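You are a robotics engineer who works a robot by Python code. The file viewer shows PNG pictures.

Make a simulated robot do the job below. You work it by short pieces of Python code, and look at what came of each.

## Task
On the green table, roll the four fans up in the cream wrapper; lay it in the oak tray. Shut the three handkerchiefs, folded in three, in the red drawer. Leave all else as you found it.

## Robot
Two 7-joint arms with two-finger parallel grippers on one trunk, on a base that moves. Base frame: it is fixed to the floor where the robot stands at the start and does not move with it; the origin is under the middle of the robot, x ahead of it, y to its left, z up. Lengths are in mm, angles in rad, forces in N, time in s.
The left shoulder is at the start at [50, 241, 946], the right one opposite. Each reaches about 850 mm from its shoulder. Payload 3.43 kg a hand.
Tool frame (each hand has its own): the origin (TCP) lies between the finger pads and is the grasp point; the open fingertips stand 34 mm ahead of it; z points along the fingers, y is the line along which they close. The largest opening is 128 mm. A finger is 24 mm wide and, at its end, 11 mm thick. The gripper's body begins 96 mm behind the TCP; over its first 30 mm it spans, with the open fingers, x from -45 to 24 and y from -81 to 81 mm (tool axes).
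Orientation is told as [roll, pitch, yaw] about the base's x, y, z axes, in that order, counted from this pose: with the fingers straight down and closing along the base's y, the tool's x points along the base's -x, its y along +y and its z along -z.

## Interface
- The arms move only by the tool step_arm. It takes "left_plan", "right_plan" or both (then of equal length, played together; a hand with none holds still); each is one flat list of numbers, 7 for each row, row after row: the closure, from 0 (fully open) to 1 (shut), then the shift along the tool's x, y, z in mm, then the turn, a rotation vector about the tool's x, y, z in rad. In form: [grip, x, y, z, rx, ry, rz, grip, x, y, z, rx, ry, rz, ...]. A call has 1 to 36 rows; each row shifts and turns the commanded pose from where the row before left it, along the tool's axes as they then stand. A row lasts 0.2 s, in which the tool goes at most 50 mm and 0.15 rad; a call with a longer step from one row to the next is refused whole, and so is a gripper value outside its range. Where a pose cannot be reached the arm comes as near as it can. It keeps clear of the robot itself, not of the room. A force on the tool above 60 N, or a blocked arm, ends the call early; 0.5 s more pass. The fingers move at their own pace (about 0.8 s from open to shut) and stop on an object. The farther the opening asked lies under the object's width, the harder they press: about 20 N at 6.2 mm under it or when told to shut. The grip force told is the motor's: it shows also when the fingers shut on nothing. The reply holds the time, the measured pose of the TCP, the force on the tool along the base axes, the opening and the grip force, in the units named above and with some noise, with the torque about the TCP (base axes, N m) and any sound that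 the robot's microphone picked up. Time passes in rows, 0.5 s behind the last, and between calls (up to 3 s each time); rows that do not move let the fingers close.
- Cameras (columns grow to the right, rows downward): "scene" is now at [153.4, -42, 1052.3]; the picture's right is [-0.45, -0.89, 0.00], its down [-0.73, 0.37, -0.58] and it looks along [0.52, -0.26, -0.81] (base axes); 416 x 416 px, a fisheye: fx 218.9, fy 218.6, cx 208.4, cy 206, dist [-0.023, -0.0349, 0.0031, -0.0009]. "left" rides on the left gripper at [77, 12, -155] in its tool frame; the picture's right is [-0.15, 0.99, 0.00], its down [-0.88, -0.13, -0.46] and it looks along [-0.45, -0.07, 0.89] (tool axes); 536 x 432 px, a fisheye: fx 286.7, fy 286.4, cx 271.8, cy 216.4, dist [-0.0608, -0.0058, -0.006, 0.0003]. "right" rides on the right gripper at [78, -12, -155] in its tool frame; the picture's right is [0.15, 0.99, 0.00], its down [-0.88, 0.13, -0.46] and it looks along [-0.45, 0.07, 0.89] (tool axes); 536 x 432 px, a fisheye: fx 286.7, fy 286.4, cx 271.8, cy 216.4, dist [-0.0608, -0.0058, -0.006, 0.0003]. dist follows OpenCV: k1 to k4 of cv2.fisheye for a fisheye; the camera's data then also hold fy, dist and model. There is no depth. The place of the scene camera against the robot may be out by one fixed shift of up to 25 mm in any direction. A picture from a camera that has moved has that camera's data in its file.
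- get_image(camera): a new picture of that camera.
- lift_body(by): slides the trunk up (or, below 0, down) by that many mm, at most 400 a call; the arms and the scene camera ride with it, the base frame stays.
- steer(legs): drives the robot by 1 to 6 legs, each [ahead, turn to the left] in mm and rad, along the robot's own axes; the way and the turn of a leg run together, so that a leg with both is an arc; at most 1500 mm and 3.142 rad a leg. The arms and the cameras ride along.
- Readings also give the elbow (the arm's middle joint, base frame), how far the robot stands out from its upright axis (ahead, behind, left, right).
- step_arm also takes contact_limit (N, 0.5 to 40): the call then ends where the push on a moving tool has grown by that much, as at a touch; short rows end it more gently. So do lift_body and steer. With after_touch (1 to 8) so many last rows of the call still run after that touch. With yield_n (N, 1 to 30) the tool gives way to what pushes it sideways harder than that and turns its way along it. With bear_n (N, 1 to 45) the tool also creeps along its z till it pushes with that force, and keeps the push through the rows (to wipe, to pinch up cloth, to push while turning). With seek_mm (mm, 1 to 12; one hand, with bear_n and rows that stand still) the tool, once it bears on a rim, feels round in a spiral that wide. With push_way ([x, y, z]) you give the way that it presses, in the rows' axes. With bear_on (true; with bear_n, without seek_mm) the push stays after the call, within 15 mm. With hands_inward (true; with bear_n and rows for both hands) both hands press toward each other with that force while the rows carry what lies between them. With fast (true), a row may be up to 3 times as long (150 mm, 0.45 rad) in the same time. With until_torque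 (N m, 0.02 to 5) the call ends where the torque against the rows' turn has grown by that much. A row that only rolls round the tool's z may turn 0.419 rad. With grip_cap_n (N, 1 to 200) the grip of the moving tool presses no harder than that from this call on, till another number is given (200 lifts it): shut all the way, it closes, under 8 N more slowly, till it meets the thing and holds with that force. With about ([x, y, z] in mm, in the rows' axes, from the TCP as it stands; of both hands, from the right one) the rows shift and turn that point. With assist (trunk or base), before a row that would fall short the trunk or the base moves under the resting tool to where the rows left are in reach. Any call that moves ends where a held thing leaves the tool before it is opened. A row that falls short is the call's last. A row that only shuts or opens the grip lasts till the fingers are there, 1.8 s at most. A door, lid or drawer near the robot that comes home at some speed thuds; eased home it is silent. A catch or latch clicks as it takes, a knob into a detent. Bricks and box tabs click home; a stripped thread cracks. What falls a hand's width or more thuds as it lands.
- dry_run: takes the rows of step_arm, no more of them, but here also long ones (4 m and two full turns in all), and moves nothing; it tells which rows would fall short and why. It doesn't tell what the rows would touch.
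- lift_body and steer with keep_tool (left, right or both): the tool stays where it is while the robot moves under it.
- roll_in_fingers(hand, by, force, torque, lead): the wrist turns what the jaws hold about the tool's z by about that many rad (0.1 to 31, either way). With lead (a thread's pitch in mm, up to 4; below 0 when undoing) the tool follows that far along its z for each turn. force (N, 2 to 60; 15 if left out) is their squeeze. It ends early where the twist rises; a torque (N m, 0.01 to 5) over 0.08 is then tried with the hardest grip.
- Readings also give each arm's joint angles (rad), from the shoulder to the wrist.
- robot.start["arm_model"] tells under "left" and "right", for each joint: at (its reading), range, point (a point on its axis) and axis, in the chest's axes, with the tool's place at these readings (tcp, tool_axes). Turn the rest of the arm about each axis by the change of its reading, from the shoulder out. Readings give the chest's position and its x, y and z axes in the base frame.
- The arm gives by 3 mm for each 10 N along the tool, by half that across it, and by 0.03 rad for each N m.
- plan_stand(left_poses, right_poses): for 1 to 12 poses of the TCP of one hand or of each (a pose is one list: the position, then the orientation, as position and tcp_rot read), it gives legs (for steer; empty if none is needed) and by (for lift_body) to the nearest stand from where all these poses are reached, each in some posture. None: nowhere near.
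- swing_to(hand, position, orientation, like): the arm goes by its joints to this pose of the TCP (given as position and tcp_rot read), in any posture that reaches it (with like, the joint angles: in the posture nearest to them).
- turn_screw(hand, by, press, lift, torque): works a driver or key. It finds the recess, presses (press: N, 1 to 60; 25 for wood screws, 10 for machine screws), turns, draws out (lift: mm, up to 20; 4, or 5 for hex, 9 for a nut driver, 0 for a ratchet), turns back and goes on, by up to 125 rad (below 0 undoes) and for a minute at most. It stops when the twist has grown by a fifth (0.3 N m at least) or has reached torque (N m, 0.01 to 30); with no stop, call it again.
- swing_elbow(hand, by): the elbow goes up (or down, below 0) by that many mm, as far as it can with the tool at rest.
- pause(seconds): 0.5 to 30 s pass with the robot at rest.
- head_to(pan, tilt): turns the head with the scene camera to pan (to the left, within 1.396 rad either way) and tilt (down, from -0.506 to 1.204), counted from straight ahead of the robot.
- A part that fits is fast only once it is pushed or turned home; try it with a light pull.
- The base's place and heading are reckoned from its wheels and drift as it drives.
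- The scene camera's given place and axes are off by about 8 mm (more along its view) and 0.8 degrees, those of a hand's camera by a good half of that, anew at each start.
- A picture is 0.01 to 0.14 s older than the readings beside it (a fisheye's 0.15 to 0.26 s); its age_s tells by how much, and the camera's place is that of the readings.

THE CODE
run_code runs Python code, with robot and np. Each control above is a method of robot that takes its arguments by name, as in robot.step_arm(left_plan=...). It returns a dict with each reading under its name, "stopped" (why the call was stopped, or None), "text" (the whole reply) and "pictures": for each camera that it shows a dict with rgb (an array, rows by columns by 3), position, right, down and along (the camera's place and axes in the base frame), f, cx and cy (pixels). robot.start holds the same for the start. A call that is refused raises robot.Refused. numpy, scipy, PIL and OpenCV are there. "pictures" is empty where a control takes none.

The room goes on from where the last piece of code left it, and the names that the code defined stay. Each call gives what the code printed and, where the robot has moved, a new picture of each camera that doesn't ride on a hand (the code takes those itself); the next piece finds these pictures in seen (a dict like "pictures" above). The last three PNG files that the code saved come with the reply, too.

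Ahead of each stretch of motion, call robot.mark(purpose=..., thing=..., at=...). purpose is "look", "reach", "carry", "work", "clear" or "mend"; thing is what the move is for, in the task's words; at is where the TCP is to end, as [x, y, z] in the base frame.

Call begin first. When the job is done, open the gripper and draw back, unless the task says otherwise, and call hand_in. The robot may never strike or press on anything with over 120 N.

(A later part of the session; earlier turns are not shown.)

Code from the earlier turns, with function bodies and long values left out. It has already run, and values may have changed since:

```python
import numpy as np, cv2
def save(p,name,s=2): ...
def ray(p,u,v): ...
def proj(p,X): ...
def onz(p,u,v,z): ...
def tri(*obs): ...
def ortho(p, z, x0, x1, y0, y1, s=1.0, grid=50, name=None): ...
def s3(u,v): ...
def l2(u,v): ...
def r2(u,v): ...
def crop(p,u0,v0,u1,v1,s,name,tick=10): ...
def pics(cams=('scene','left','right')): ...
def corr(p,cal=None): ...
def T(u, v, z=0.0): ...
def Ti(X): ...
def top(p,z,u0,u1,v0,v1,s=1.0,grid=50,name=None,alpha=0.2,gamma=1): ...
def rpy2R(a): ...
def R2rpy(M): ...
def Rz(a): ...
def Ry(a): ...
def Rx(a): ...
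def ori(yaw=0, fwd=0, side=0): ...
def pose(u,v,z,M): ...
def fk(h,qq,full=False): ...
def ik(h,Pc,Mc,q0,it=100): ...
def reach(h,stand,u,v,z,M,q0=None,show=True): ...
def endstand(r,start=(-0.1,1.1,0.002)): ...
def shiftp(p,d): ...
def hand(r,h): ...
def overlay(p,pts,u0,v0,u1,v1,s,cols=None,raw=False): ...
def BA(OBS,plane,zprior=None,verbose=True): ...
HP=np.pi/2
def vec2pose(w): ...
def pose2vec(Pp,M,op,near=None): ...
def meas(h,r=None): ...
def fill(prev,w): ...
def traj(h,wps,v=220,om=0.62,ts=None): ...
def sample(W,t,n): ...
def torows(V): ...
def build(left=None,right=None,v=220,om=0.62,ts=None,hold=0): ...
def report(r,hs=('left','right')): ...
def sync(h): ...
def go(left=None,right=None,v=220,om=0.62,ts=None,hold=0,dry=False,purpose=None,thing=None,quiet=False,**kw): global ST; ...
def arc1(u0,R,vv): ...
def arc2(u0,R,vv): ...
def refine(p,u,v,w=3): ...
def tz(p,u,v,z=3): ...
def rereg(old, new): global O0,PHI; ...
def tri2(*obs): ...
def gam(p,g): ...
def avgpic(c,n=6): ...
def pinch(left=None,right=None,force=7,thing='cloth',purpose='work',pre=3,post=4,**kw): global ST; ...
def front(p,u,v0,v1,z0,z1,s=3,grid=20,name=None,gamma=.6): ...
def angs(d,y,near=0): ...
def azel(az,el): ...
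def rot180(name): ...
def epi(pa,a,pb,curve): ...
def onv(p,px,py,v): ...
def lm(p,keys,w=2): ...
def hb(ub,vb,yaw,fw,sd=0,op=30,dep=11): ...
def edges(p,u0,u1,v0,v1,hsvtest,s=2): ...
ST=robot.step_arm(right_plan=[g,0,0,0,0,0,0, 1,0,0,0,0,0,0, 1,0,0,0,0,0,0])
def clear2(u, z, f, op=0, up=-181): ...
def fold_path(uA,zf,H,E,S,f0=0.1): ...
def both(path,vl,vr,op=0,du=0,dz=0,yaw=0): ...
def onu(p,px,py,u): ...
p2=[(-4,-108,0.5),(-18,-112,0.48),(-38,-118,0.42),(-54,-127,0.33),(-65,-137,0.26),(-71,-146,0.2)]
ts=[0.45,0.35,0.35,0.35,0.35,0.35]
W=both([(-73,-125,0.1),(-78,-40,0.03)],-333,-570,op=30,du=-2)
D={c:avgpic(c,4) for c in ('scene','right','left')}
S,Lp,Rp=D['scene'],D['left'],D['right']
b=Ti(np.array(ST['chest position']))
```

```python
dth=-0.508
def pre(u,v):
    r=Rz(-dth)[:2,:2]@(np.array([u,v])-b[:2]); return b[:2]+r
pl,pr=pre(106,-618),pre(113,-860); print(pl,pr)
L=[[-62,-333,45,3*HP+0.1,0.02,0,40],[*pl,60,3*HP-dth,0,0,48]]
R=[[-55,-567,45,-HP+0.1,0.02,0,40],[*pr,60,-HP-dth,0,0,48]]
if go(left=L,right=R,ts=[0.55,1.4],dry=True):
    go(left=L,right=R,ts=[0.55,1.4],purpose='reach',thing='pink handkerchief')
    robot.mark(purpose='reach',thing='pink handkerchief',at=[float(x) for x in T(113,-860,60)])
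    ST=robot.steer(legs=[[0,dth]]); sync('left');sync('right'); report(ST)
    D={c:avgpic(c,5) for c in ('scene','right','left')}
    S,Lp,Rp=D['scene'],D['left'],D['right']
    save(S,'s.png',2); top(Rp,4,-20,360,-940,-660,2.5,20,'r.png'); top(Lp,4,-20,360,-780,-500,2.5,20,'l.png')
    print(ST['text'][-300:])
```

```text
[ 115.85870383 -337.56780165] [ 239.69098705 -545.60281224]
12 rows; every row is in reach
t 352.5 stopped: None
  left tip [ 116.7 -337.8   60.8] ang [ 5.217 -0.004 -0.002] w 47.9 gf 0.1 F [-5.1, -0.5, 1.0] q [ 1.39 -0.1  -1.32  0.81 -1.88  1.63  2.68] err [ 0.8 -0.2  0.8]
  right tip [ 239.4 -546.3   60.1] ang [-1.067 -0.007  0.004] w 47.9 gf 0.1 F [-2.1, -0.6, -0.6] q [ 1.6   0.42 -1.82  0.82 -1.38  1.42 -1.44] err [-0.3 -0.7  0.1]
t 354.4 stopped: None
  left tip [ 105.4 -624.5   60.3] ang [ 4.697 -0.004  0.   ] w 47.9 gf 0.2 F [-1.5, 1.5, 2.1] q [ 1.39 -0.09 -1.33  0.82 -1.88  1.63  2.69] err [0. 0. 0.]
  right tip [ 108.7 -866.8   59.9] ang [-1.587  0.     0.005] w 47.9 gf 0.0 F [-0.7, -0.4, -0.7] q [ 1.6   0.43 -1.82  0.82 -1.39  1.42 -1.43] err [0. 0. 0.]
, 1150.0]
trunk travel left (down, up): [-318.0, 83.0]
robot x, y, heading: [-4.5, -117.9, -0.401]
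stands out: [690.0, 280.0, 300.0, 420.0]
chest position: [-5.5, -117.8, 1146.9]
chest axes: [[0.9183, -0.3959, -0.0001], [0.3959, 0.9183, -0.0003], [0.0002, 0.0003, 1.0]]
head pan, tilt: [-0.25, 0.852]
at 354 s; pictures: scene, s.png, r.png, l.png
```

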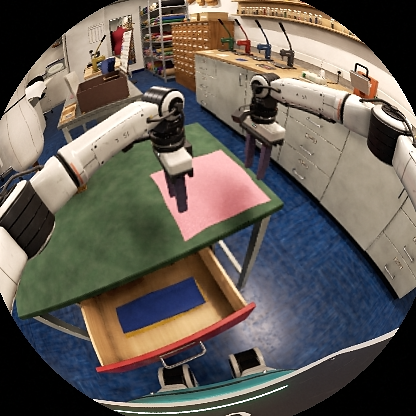

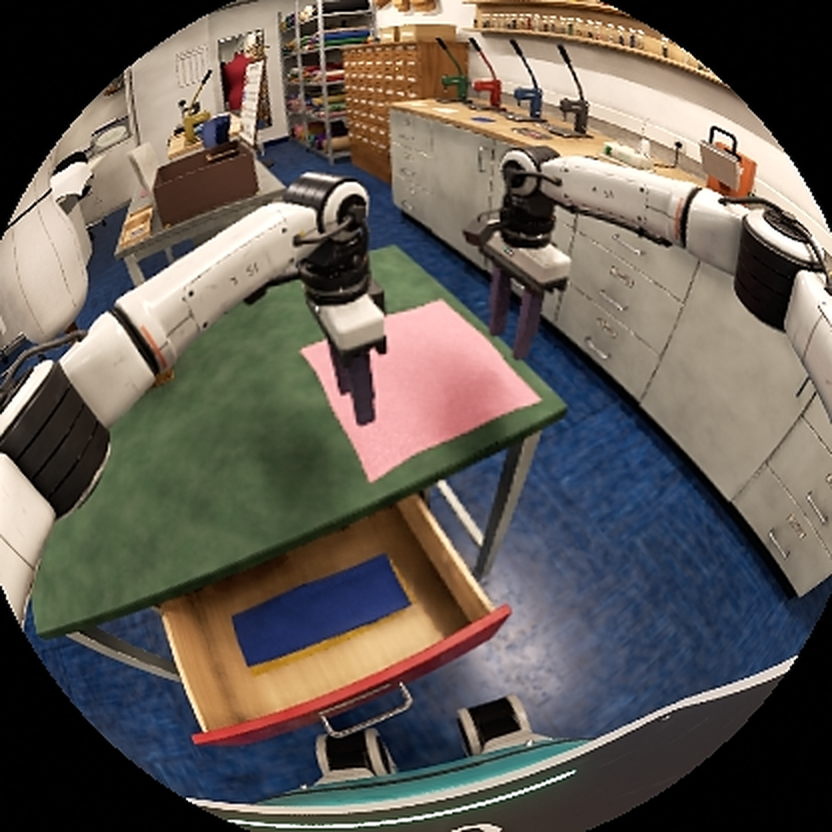

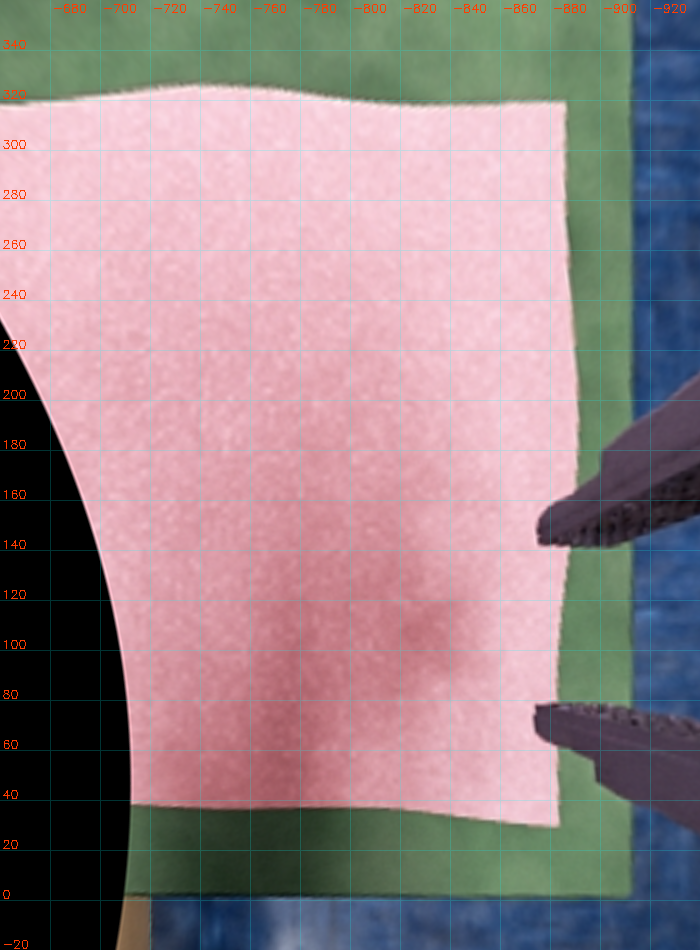

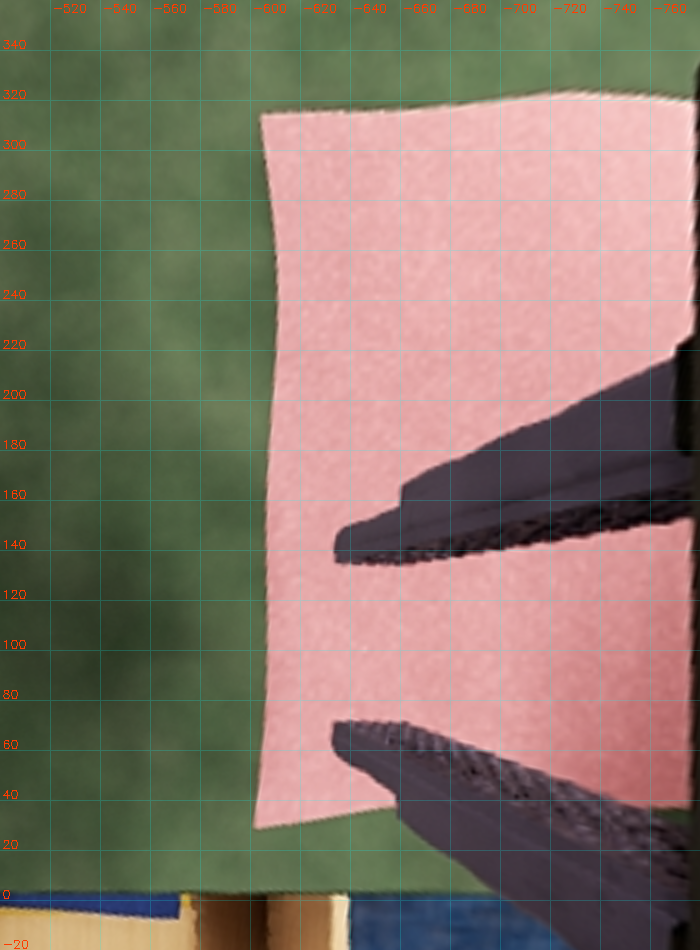

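```python
Sturn=S
sync('left');sync('right')
Lw=[[117,-625,4.0,3*HP,0,0,48]]; Rw=[[118,-865,4.2,-HP,0,0,48]]
if go(left=Lw,right=Rw,ts=[0.9],dry=True):
    go(left=Lw,right=Rw,ts=[0.9],purpose='reach',thing='pink handkerchief')
    pinch(left=1,right=1,force=6,thing='pink handkerchief',pre=2,post=5)
    D={c:avgpic(c,3) for c in ('scene','right')}
    top(D['scene'],4,-20,360,-940,-560,2.5,20,'s.png'); crop(gam(Sturn,0.6),105,265,220,345,9,'c.png')
```

```text
5 rows; every row is in reach
t 356.6 stopped: None
  left tip [ 116.3 -624.5    4.7] ang [ 4.715  0.    -0.004] w 47.9 gf 0.1 F [-2.0, -0.7, -0.3] q [ 1.31 -0.14 -1.36  0.67 -1.92  1.52  2.62] err [-0.7  0.5  0.7]
  right tip [ 117.9 -864.6    4.9] ang [-1.572  0.003  0.003] w 47.9 gf 0.0 F [0.5, 0.7, 2.1] q [ 1.49  0.35 -1.82  0.68 -1.4   1.34 -1.51] err [-0.1  0.4  0.7]
t 361.2 stopped: None
  left tip [ 116.  -625.1    3.4] ang [4.713 0.003 0.   ] w 2.0 gf 20.2 F [-1.1, 1.0, 5.7] q [ 1.31 -0.15 -1.37  0.66 -1.92  1.51  2.62] err [-1.  -0.1 -0.6]
  right tip [ 118.  -864.4    4.1] ang [-1.573 -0.003 -0.002] w 2.0 gf 20.1 F [-0.8, 0.2, 6.3] q [ 1.48  0.33 -1.82  0.65 -1.4   1.34 -1.52] err [ 0.   0.6 -0.1]
at 361 s; pictures: scene, s.png, c.png
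```

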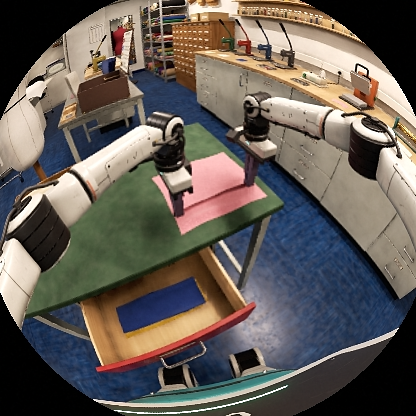

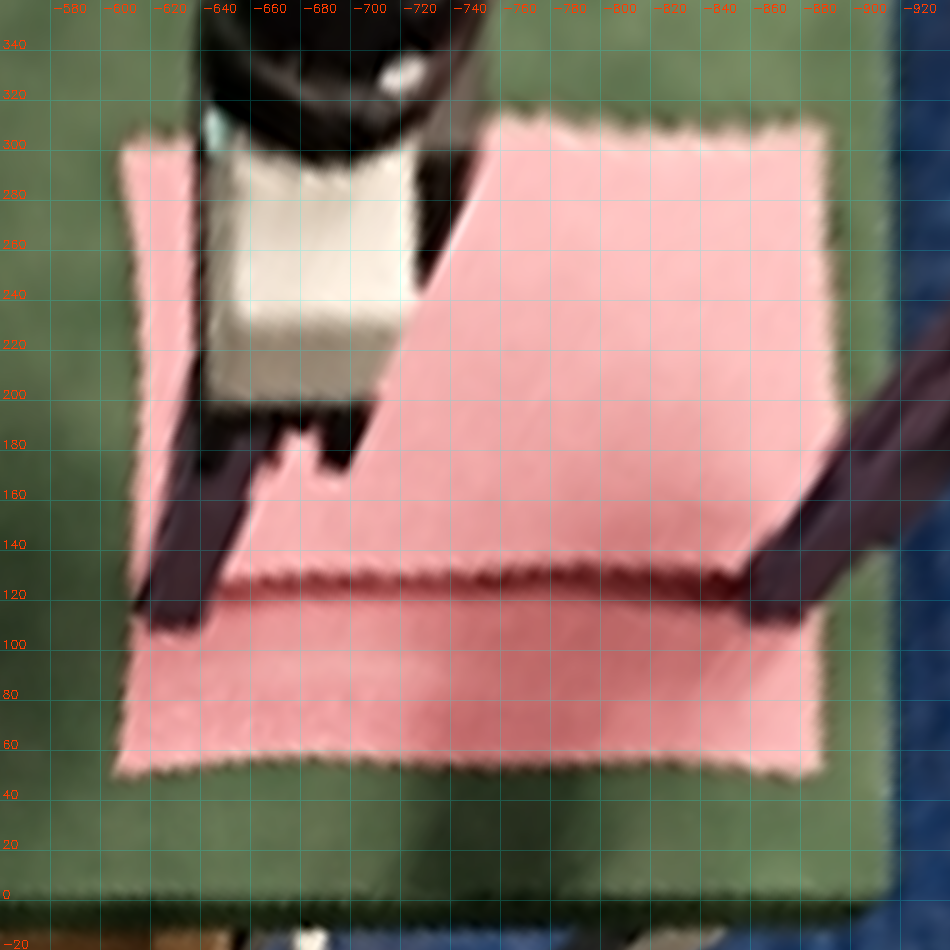

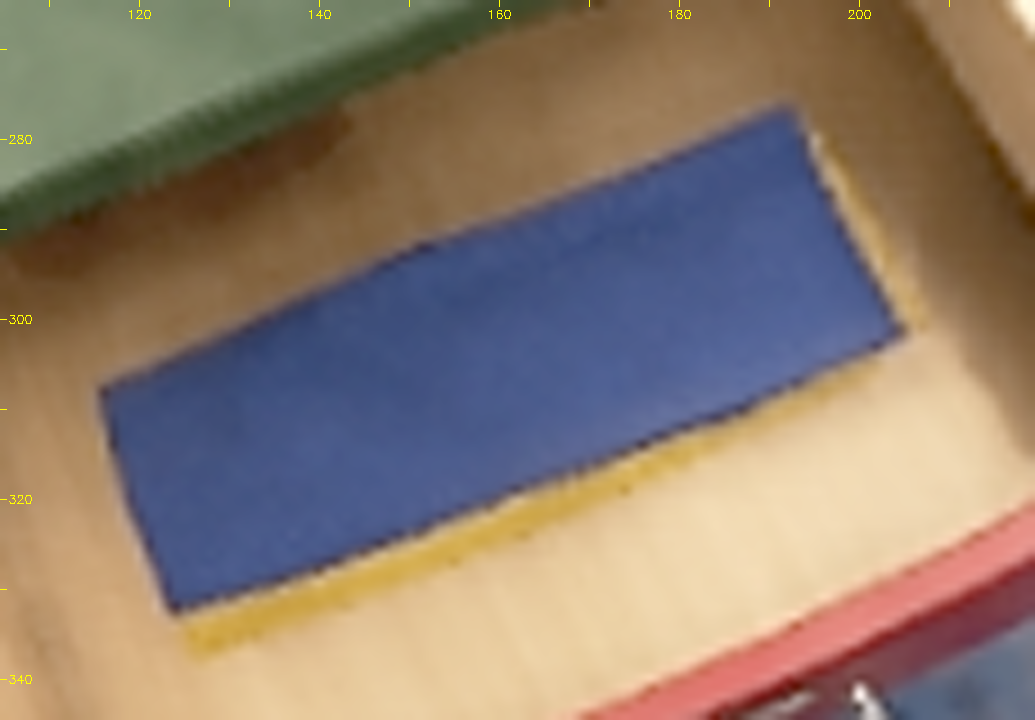

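```python
b=Ti(np.array(ST['chest position'])); dth=0.512
def pre(u,v):
    r=Rz(-dth)[:2,:2]@(np.array([u,v])-b[:2]); return b[:2]+r
pl,pr=pre(25,-331),pre(25,-572); print(pl,pr)
sync('left');sync('right')
def line(cu,cv,z,yaw,f=0,w=241):
    n=np.array([-np.sin(yaw),np.cos(yaw)])*w/2
    return [cu+n[0],cv+n[1],z,3*HP+yaw,f,0,0],[cu-n[0],cv-n[1],z,-HP+yaw,f,0,0]
c=(pl+pr)/2
P=[line(113,-745,105,0),line(98,-740,200,-0.04),line((98+c[0])/2,(-740+c[1])/2,212,-0.28),line(c[0],c[1],210,-dth)]
L=[p[0] for p in P];R=[p[1] for p in P]; ts=[0.8,0.7,0.7,0.8]
if go(left=L,right=R,ts=ts,dry=True):
    go(left=L,right=R,ts=ts,purpose='carry',thing='pink handkerchief')
    robot.mark(purpose='carry',thing='pink handkerchief',at=[float(x) for x in T(25,-572,210)])
    ST=robot.steer(legs=[[0,dth]]); sync('left');sync('right'); report(ST)
    D={c:avgpic(c,3) for c in ('scene','right','left')}
    S,Lp,Rp=D['scene'],D['left'],D['right']
    save(S,'s.png',2); save(gam(Rp,0.8),'r.png',2); save(gam(Lp,0.8),'l.png',2)
    print(ST['text'][-300:])
```

```text
[  29.13323318 -569.72245755] [ -88.93791059 -779.81816195]
15 rows; every row is in reach
t 364.7 stopped: None
  left tip [  28.4 -569.7  208.4] ang [ 4.2   -0.004 -0.008] w 2.0 gf 19.4 F [-4.2, -2.0, 1.4] q [ 1.71  0.19 -1.42  1.4  -1.46  1.76  2.55] err [-0.7  0.1 -1.6]
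  right tip [ -89.7 -780.2  208.4] ang [-2.076  0.007  0.006] w 2.0 gf 19.2 F [2.1, 2.0, 0.4] q [ 2.02  0.91 -1.75  1.96 -1.26  1.62 -0.29] err [-0.7 -0.4 -1.6]
t 367.0 stopped: None
  left tip [  22.4 -324.   208. ] ang [ 4.727  0.    -0.009] w 2.0 gf 19.9 F [-2.2, -3.7, 2.4] q [ 1.71  0.19 -1.42  1.4  -1.46  1.76  2.55] err [0. 0. 0.]
  right tip [  26.4 -565.4  208.3] ang [-1.549  0.002  0.009] w 2.0 gf 19.3 F [2.0, 2.7, 0.1] q [ 2.01  0.91 -1.75  1.96 -1.26  1.62 -0.29] err [0. 0. 0.]
, -559.0, 1232.0]
trunk travel left (down, up): [-318.0, 83.0]
robot x, y, heading: [-3.4, -120.8, 0.124]
stands out: [540.0, 280.0, 340.0, 540.0]
chest position: [-5.6, -118.0, 1146.7]
chest axes: [[0.9926, 0.1215, 0.0], [-0.1215, 0.9926, -0.0001], [0.0, 0.0001, 1.0]]
head pan, tilt: [-0.25, 0.852]
at 367 s; pictures: scene, s.png, r.png, l.png
```

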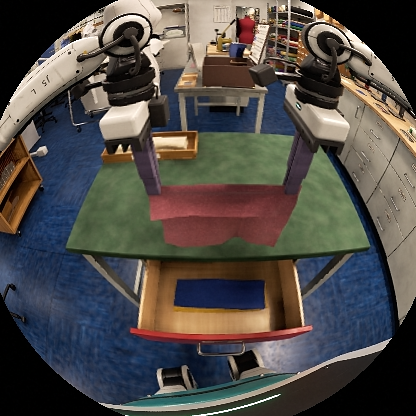

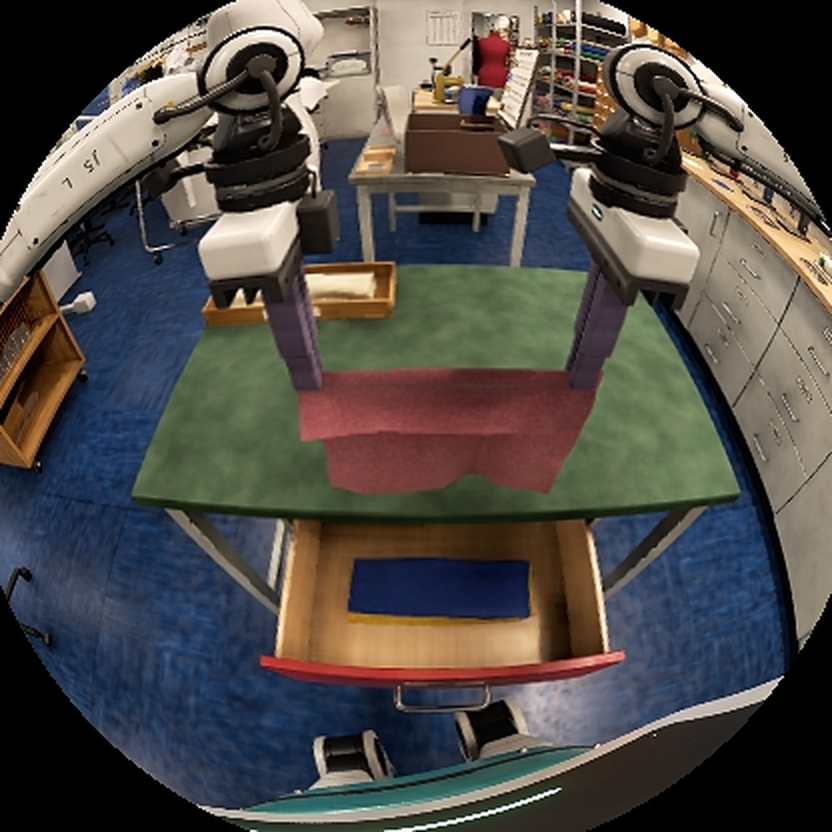

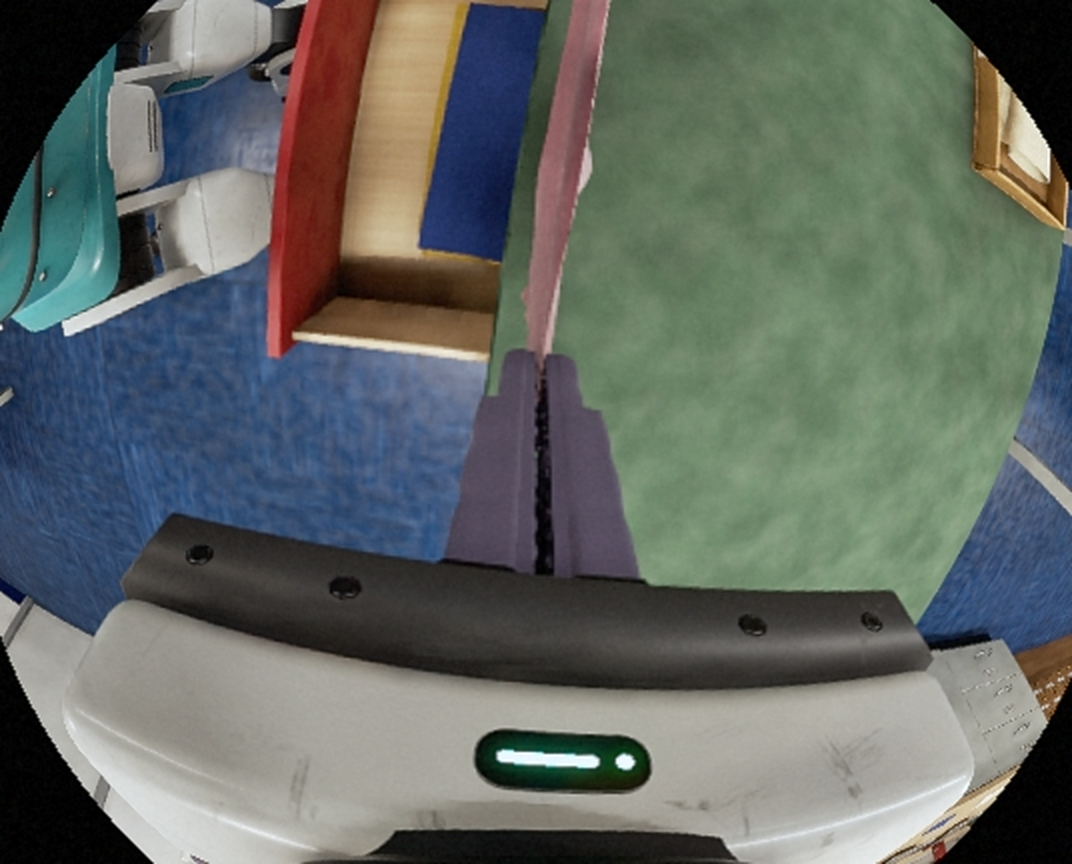

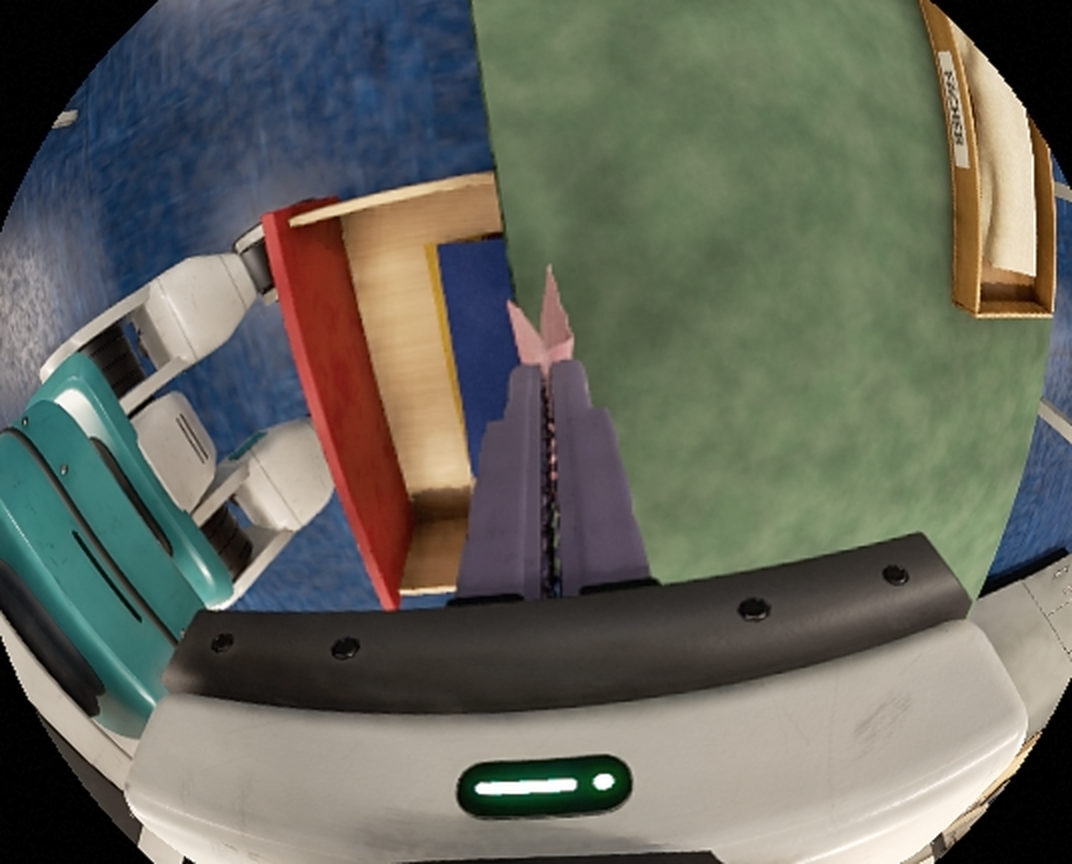

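```python
D={c:avgpic(c,4) for c in ('scene','right','left')}
S,Lp,Rp=D['scene'],D['left'],D['right']
crop(gam(S,0.7),135,175,320,320,5,'s.png'); crop(gam(Lp,0.7),120,70,300,200,6,'l.png'); crop(gam(Rp,0.7),125,0,305,200,5,'r.png')
print('edge',tz(Lp,241,40,4),tz(Lp,252,115,4),tz(Rp,251,150,4),tz(Rp,272,20,4))
print('panel inner',tz(Lp,139,106,-32.5),tz(Lp,178,240,-32.5),tz(Rp,141,177,-32.5),tz(Rp,154,40,-32.5))
print('E left',tri2((S,166,241),(Lp,274.5,132)),'S left',tri2((S,151,220),(Lp,254,150)))
print('blue near L',tri2((S,174.5,306),(Lp,220,122.5)),'blue near R',tri2((S,264.5,307.5),(Rp,209.5,123.5)), tri2((Lp,220,122.5),(Rp,235.5,2)))
```

```text
edge [  -1.89834331 -178.34355963    4.        ] [  -1.33026223 -288.38494489    4.        ] [   3.91601421 -588.69314556    4.        ] [   1.15135779 -394.45468418    4.        ]
panel inner [-182.60520982 -240.69722211  -32.5       ] [-173.79228502 -492.62117949  -32.5       ] [-181.36298568 -667.79397976  -32.5       ] [-180.0232453  -430.08790594  -32.5       ]
E left (array([  26.2, -312.5,   24.6]), [0.1, 0.1]) S left (array([   6.2, -305. ,  137. ]), [1.4, 1.4])
blue near L (array([ -83.6, -314.5, -179.4]), [0.7, 0.7]) blue near R (array([ -91.1, -585. , -165.5]), [2.4, 2.4]) (array([ -84.3, -315.2, -181.2]), [0.7, 0.7])
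at 367 s; pictures: s.png, l.png, r.png
```

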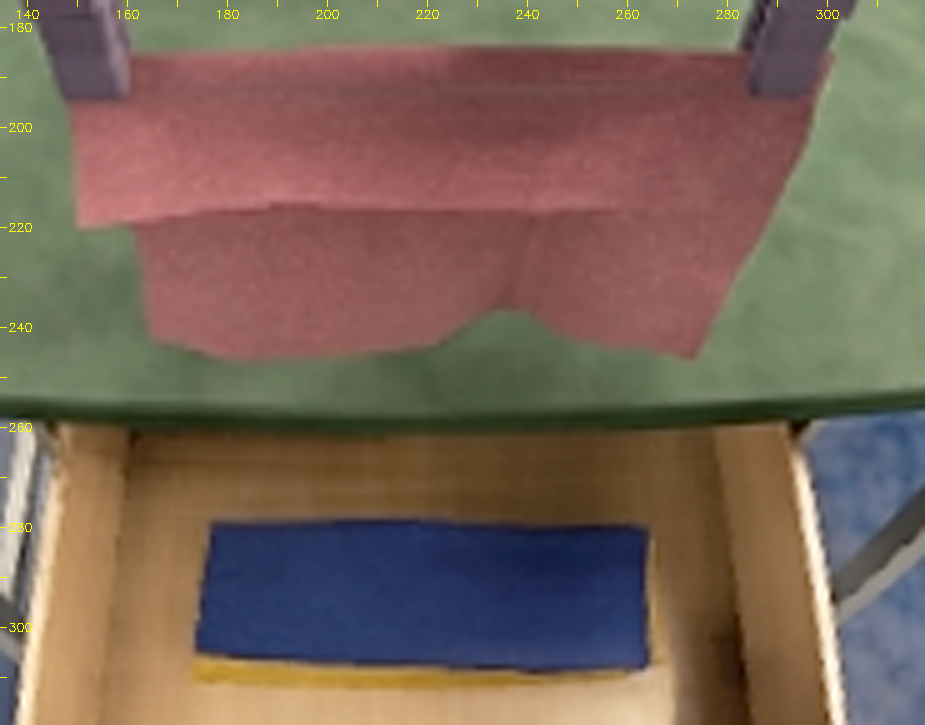

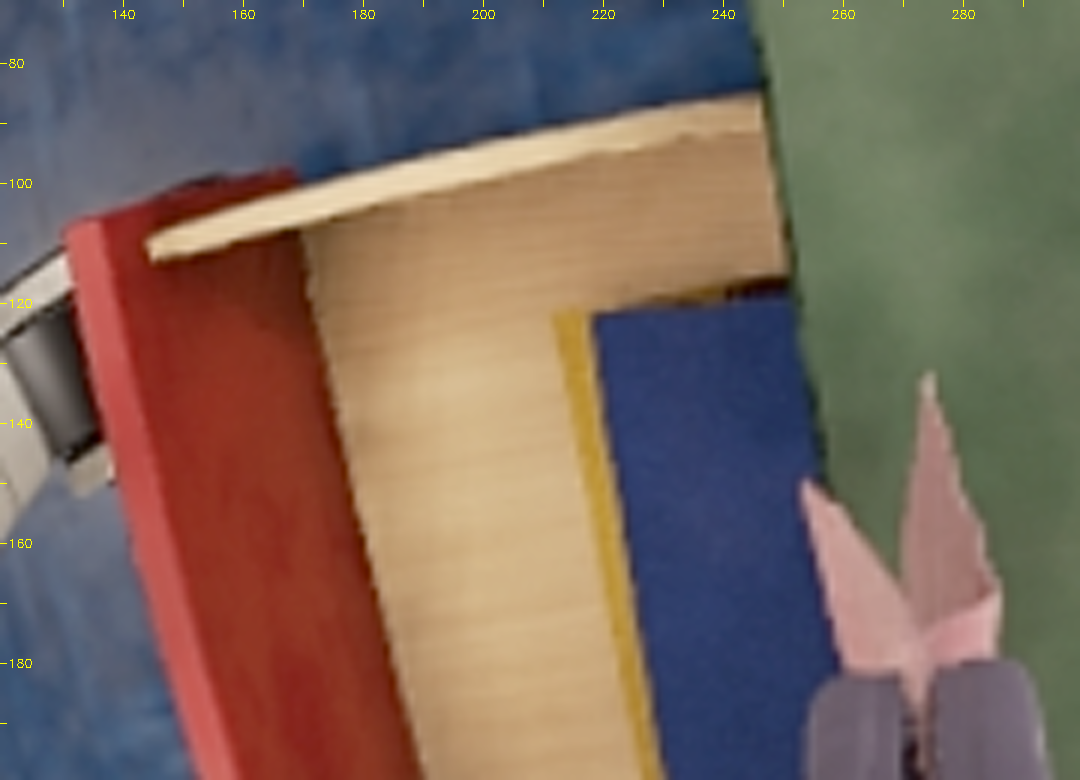

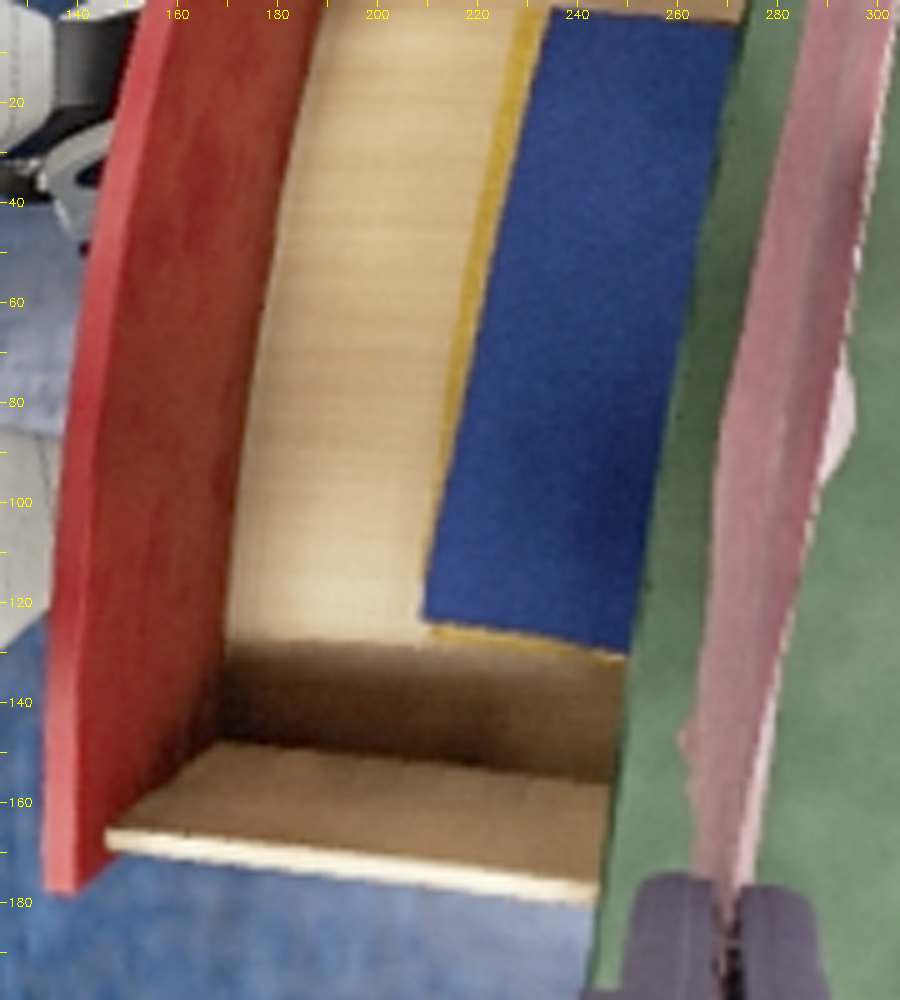

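```python
sync('left');sync('right')
p0=[(-52,175,-0.06),(-102,100,-0.04)]
p1=[(-110,42,0.0),(-99,17,0.06),(-76,4,0.14),(-50,-20,0.28),(-28,-46,0.42),(-12,-68,0.5),(-3,-83,0.5)]
cl=[min(clear2(*p,up=-180)) for p in p1]; print(cl)
W=both(p0+p1,-331,-570.5); ts=[0.9,0.9,0.8,0.45,0.3,0.4,0.45,0.4,0.4]
if min(cl)>8 and go(**W,ts=ts,dry=True):
    go(**W,ts=ts,purpose='work',thing='pink handkerchief')
    D={c:avgpic(c,4) for c in ('scene','right','left')}
    S,Lp,Rp=D['scene'],D['left'],D['right']
    crop(gam(S,0.7),130,240,320,340,5,'s.png'); save(gam(Rp,0.7),'r.png',2); save(gam(Lp,0.7),'l.png',2)
```

```text
[np.float64(94.0), np.float64(84.2), np.float64(65.1), np.float64(39.5), np.float64(22.6), np.float64(17.0), np.float64(11.3)]
25 rows; every row is in reach
t 373.1 stopped: None
  left tip [  -3.2 -330.8  -82.7] ang [4.713 0.497 0.   ] w 2.0 gf 19.8 F [-1.7, -0.6, 1.0] q [ 1.    0.38 -1.68  1.86 -2.67  1.31  2.95] err [-0.2  0.2  0.3]
  right tip [  -2.7 -571.3  -83.6] ang [-1.568  0.496 -0.001] w 2.0 gf 20.2 F [0.4, 1.7, 0.5] q [ 1.36  0.77 -2.25  2.24 -2.74  1.31  0.58] err [ 0.3 -0.8 -0.6]
at 373 s; pictures: scene, s.png, r.png, l.png
```

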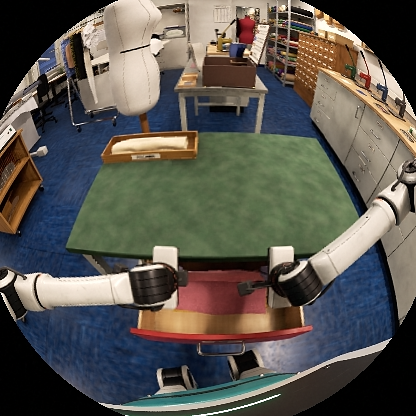

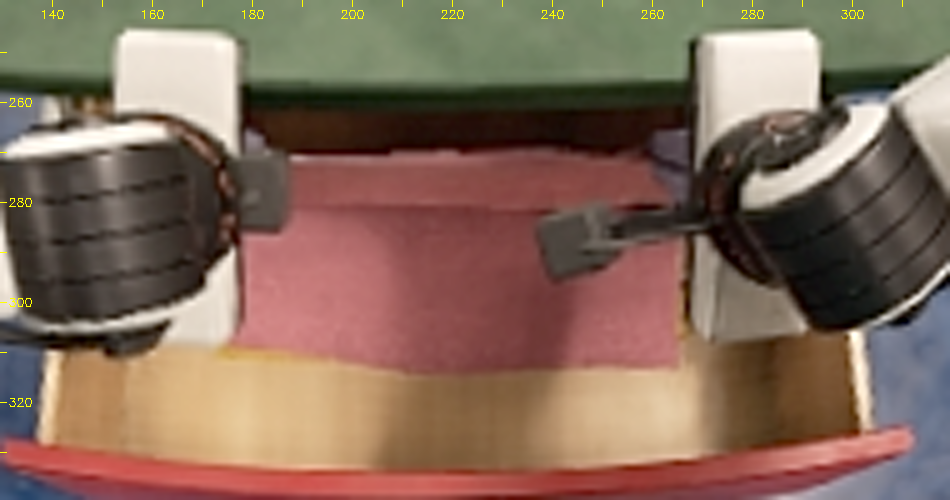

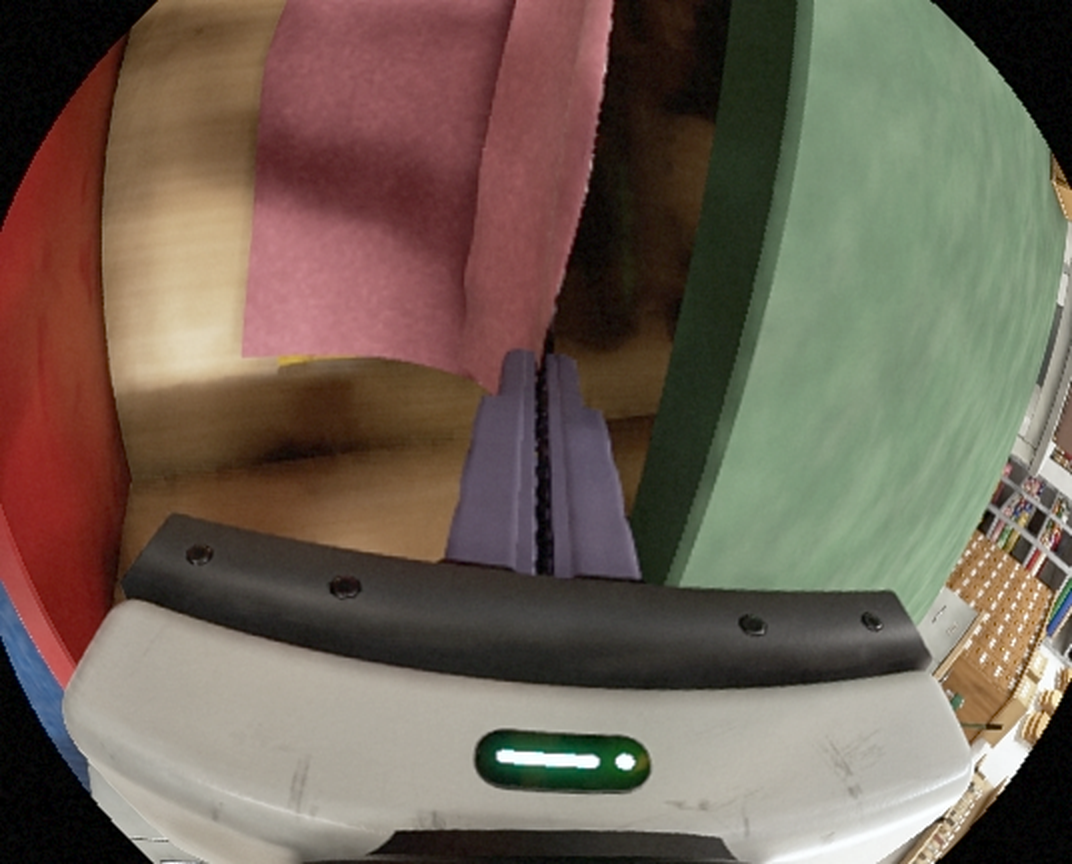

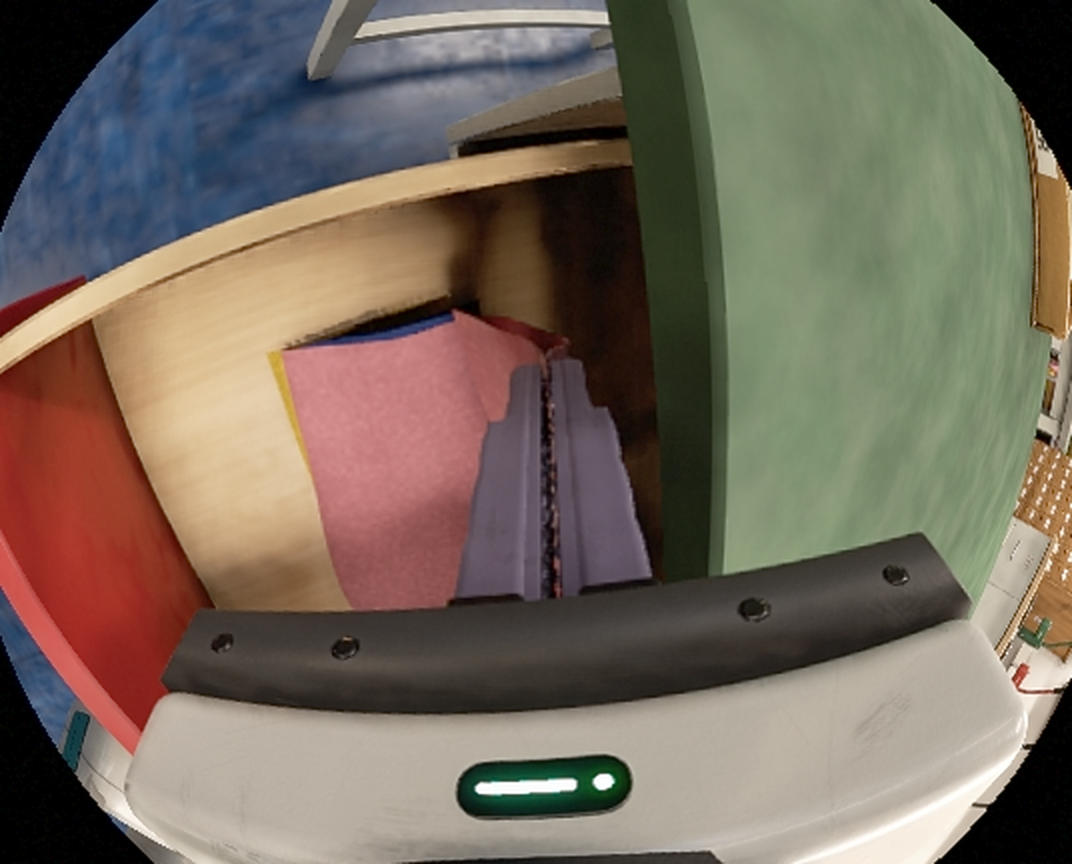

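```python
for z in(-172,-164):
    print(z,'L',[tz(Lp,*a,z).round(0).tolist() for a in[(141.5,176),(158,240),(175,302)]],'R',[tz(Rp,*a,z).round(0).tolist() for a in[(121,178),(127,90),(143,2)]])
print('S corner L',[(v,onv(Lp,226.5,154.5,v)) for v in(-309,-313)],'S corner R',[(v,onv(Rp,231,184,v)) for v in(-588,-592)])
print('S mid',tri2((S,222,281),(Rp,247,50)))
for p in [(-8,-98,0.5),(-22,-101,0.47),(-42,-108,0.39),(-60,-119,0.27),(-73,-131,0.17),(-81,-142,0.1)]: print(p,clear2(*p,up=-180))
```

```text
-172 L [[-88.0, -310.0, -172.0], [-92.0, -376.0, -172.0], [-101.0, -456.0, -172.0]] R [[-107.0, -587.0, -172.0], [-102.0, -507.0, -172.0], [-101.0, -423.0, -172.0]]
-164 L [[-87.0, -308.0, -164.0], [-91.0, -372.0, -164.0], [-100.0, -449.0, -164.0]] R [[-107.0, -584.0, -164.0], [-102.0, -506.0, -164.0], [-101.0, -425.0, -164.0]]
S corner L [(-309, array([ -10., -309., -150.])), (-313, array([  -5., -313., -167.]))] S corner R [(-588, array([  -9., -588., -139.])), (-592, array([  -5., -592., -148.]))]
S mid (array([  24.1, -458.7, -224.2]), [1.7, 1.7])
(-8, -98, 0.5) (np.float64(22.4), np.float64(38.3))
(-22, -101, 0.47) (np.float64(34.5), np.float64(28.6))
(-42, -108, 0.39) (np.float64(42.8), np.float64(19.2))
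(-60, -119, 0.27) (np.float64(29.7), np.float64(18.2))
(-73, -131, 0.17) (np.float64(17.5), np.float64(16.3))
(-81, -142, 0.1) (np.float64(14.4), np.float64(12.5))
at 373 s; pictures: none, as the robot has not moved
```

```python
p2=[(-6,-93,0.5),(-22,-94,0.47),(-44,-101,0.38),(-62,-114,0.27),(-75,-128,0.16),(-81,-141,0.09)]
cl=[min(min(clear2(p[0]+d,*p[1:],up=-180)) for d in(-4,4)) for p in p2]; print(cl)
W=both(p2,-331,-570.5); ts=[0.35,0.35,0.35,0.35,0.35,0.35]
for k in range(6): W['left'][k][0]+=k*0.7; W['right'][k][0]-=k*0.7
if min(cl)>7 and go(**W,ts=ts,dry=True):
    go(**W,ts=ts,purpose='work',thing='pink handkerchief')
    D={c:avgpic(c,4) for c in ('scene','right','left')}
    S,Lp,Rp=D['scene'],D['left'],D['right']
    crop(gam(S,0.7),130,240,320,340,5,'s.png'); save(gam(Rp,0.7),'r.png',2); save(gam(Lp,0.7),'l.png',2)
```

```text
[np.float64(14.8), np.float64(27.7), np.float64(23.3), np.float64(21.7), np.float64(15.7), np.float64(9.0)]
11 rows; every row is in reach
t 375.8 stopped: None
  left tip [ -77.9 -331.1 -141.2] ang [ 4.713  0.093 -0.004] w 2.0 gf 19.9 F [-0.1, -1.2, 1.3] q [ 0.95  0.33 -1.64  1.69 -2.28  1.35  2.75] err [-0.4 -0.1 -0.2]
  right tip [ -84.6 -571.3 -141. ] ang [-1.569  0.094  0.004] w 2.0 gf 20.2 F [1.2, 2.3, 1.3] q [ 1.27  0.78 -2.18  2.11 -2.37  1.07  0.35] err [-0.1 -0.8  0. ]
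at 376 s; pictures: scene, s.png, r.png, l.png
```

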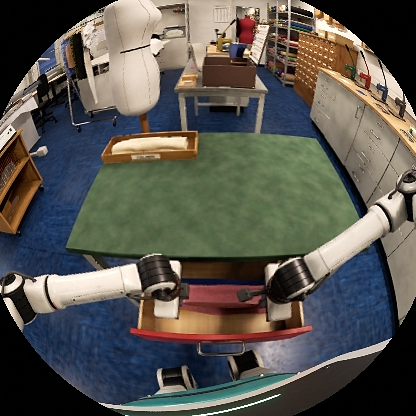

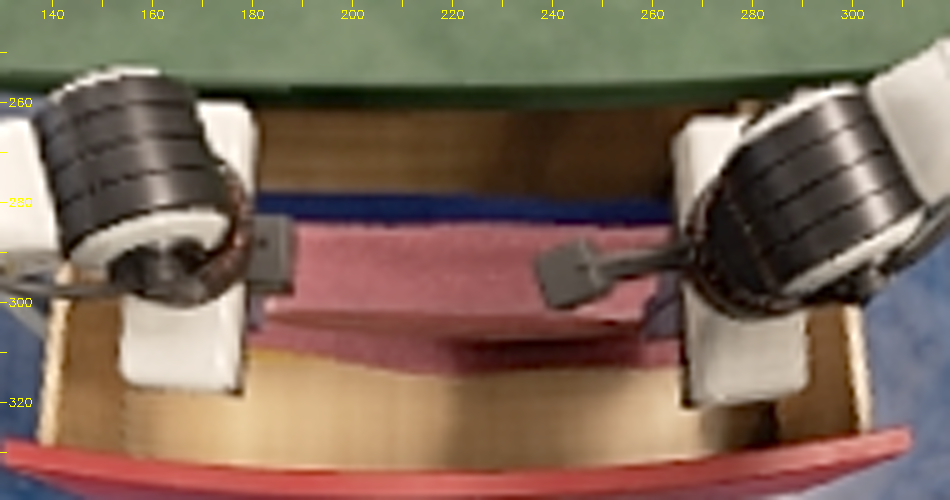

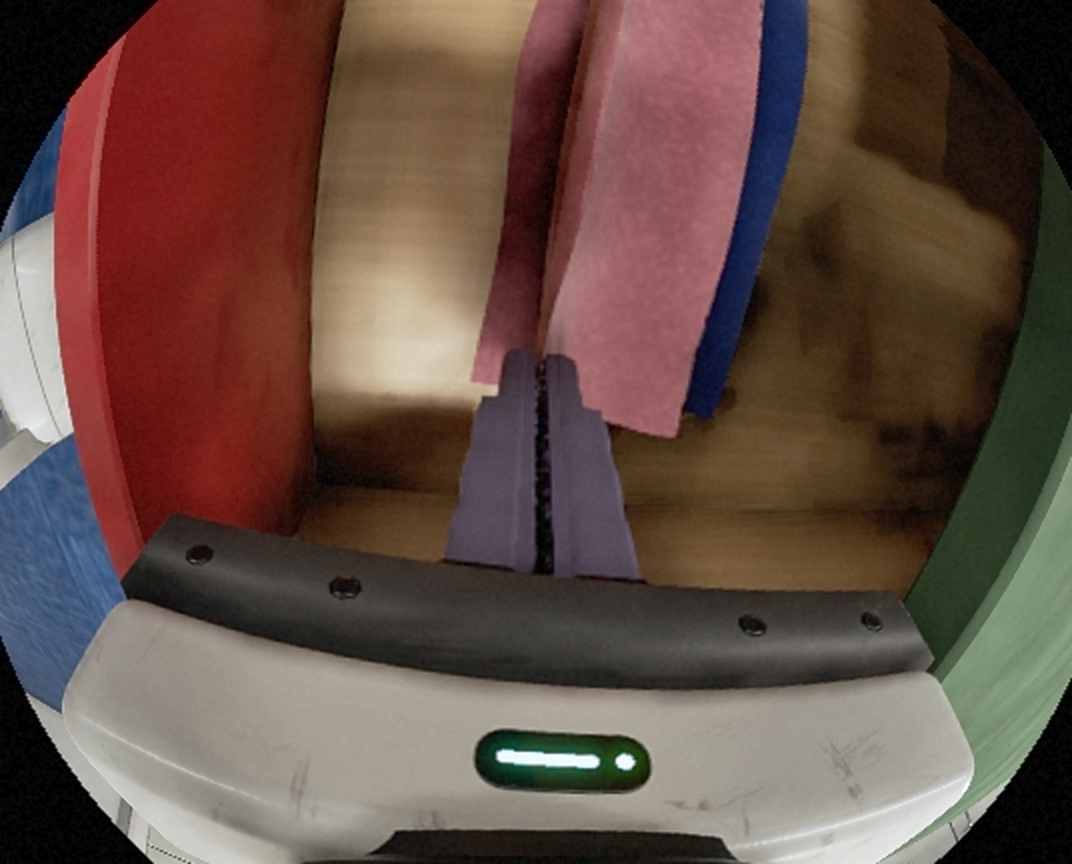

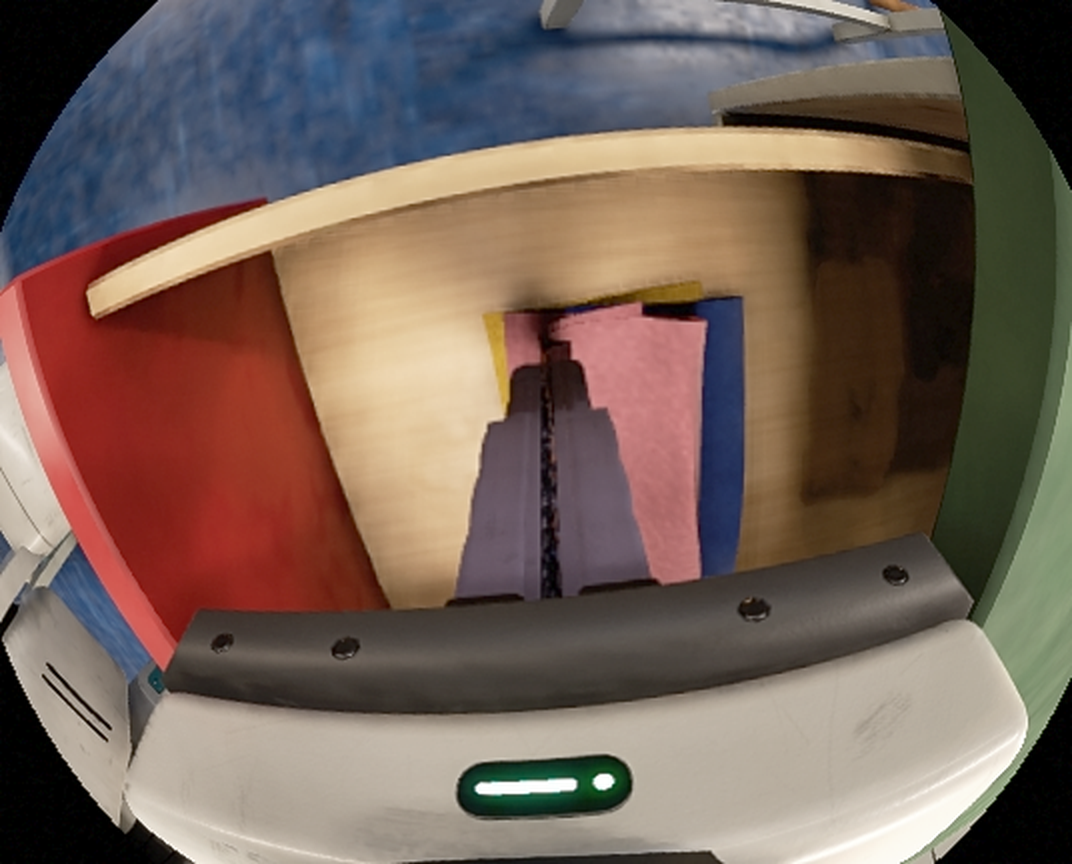

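```python
W=both([(-81,-141,0.09)],-331,-570.5,op=22,du=-3.5)
go(**W,ts=[0.2],purpose='clear',thing='pink handkerchief',quiet=True)
W=both([(-85,-118,0.06),(-95,-30,0.0)],-331,-570.5,op=30,du=-3.5)
go(**W,ts=[0.45,0.6],purpose='clear',thing='pink handkerchief')
D={c:avgpic(c,5) for c in ('scene','right','left')}
S,Lp,Rp=D['scene'],D['left'],D['right']
crop(gam(S,0.7),130,240,320,340,5,'s.png'); top(gam(Rp,0.7),-150,-150,60,-660,-400,4,20,'r.png'); top(gam(Lp,0.7),-150,-150,60,-500,-250,4,20,'l.png')
```

```text
t 378.4 stopped: None
  left tip [ -92.3 -330.8  -29.7] ang [ 4.713 -0.002 -0.003] w 29.2 gf 0.0 F [-1.4, 0.9, 0.9] q [ 1.12  0.36 -1.51  1.87 -2.    1.59  2.79] err [-0.8  0.2  0.3]
  right tip [ -99.4 -571.5  -30.4] ang [-1.566  0.002 -0.003] w 30.3 gf 0.0 F [0.6, 1.0, -0.4] q [ 1.54  0.9  -2.09  2.35 -1.98  1.21  0.23] err [-0.9 -1.  -0.4]
at 378 s; pictures: scene, s.png, r.png, l.png
```

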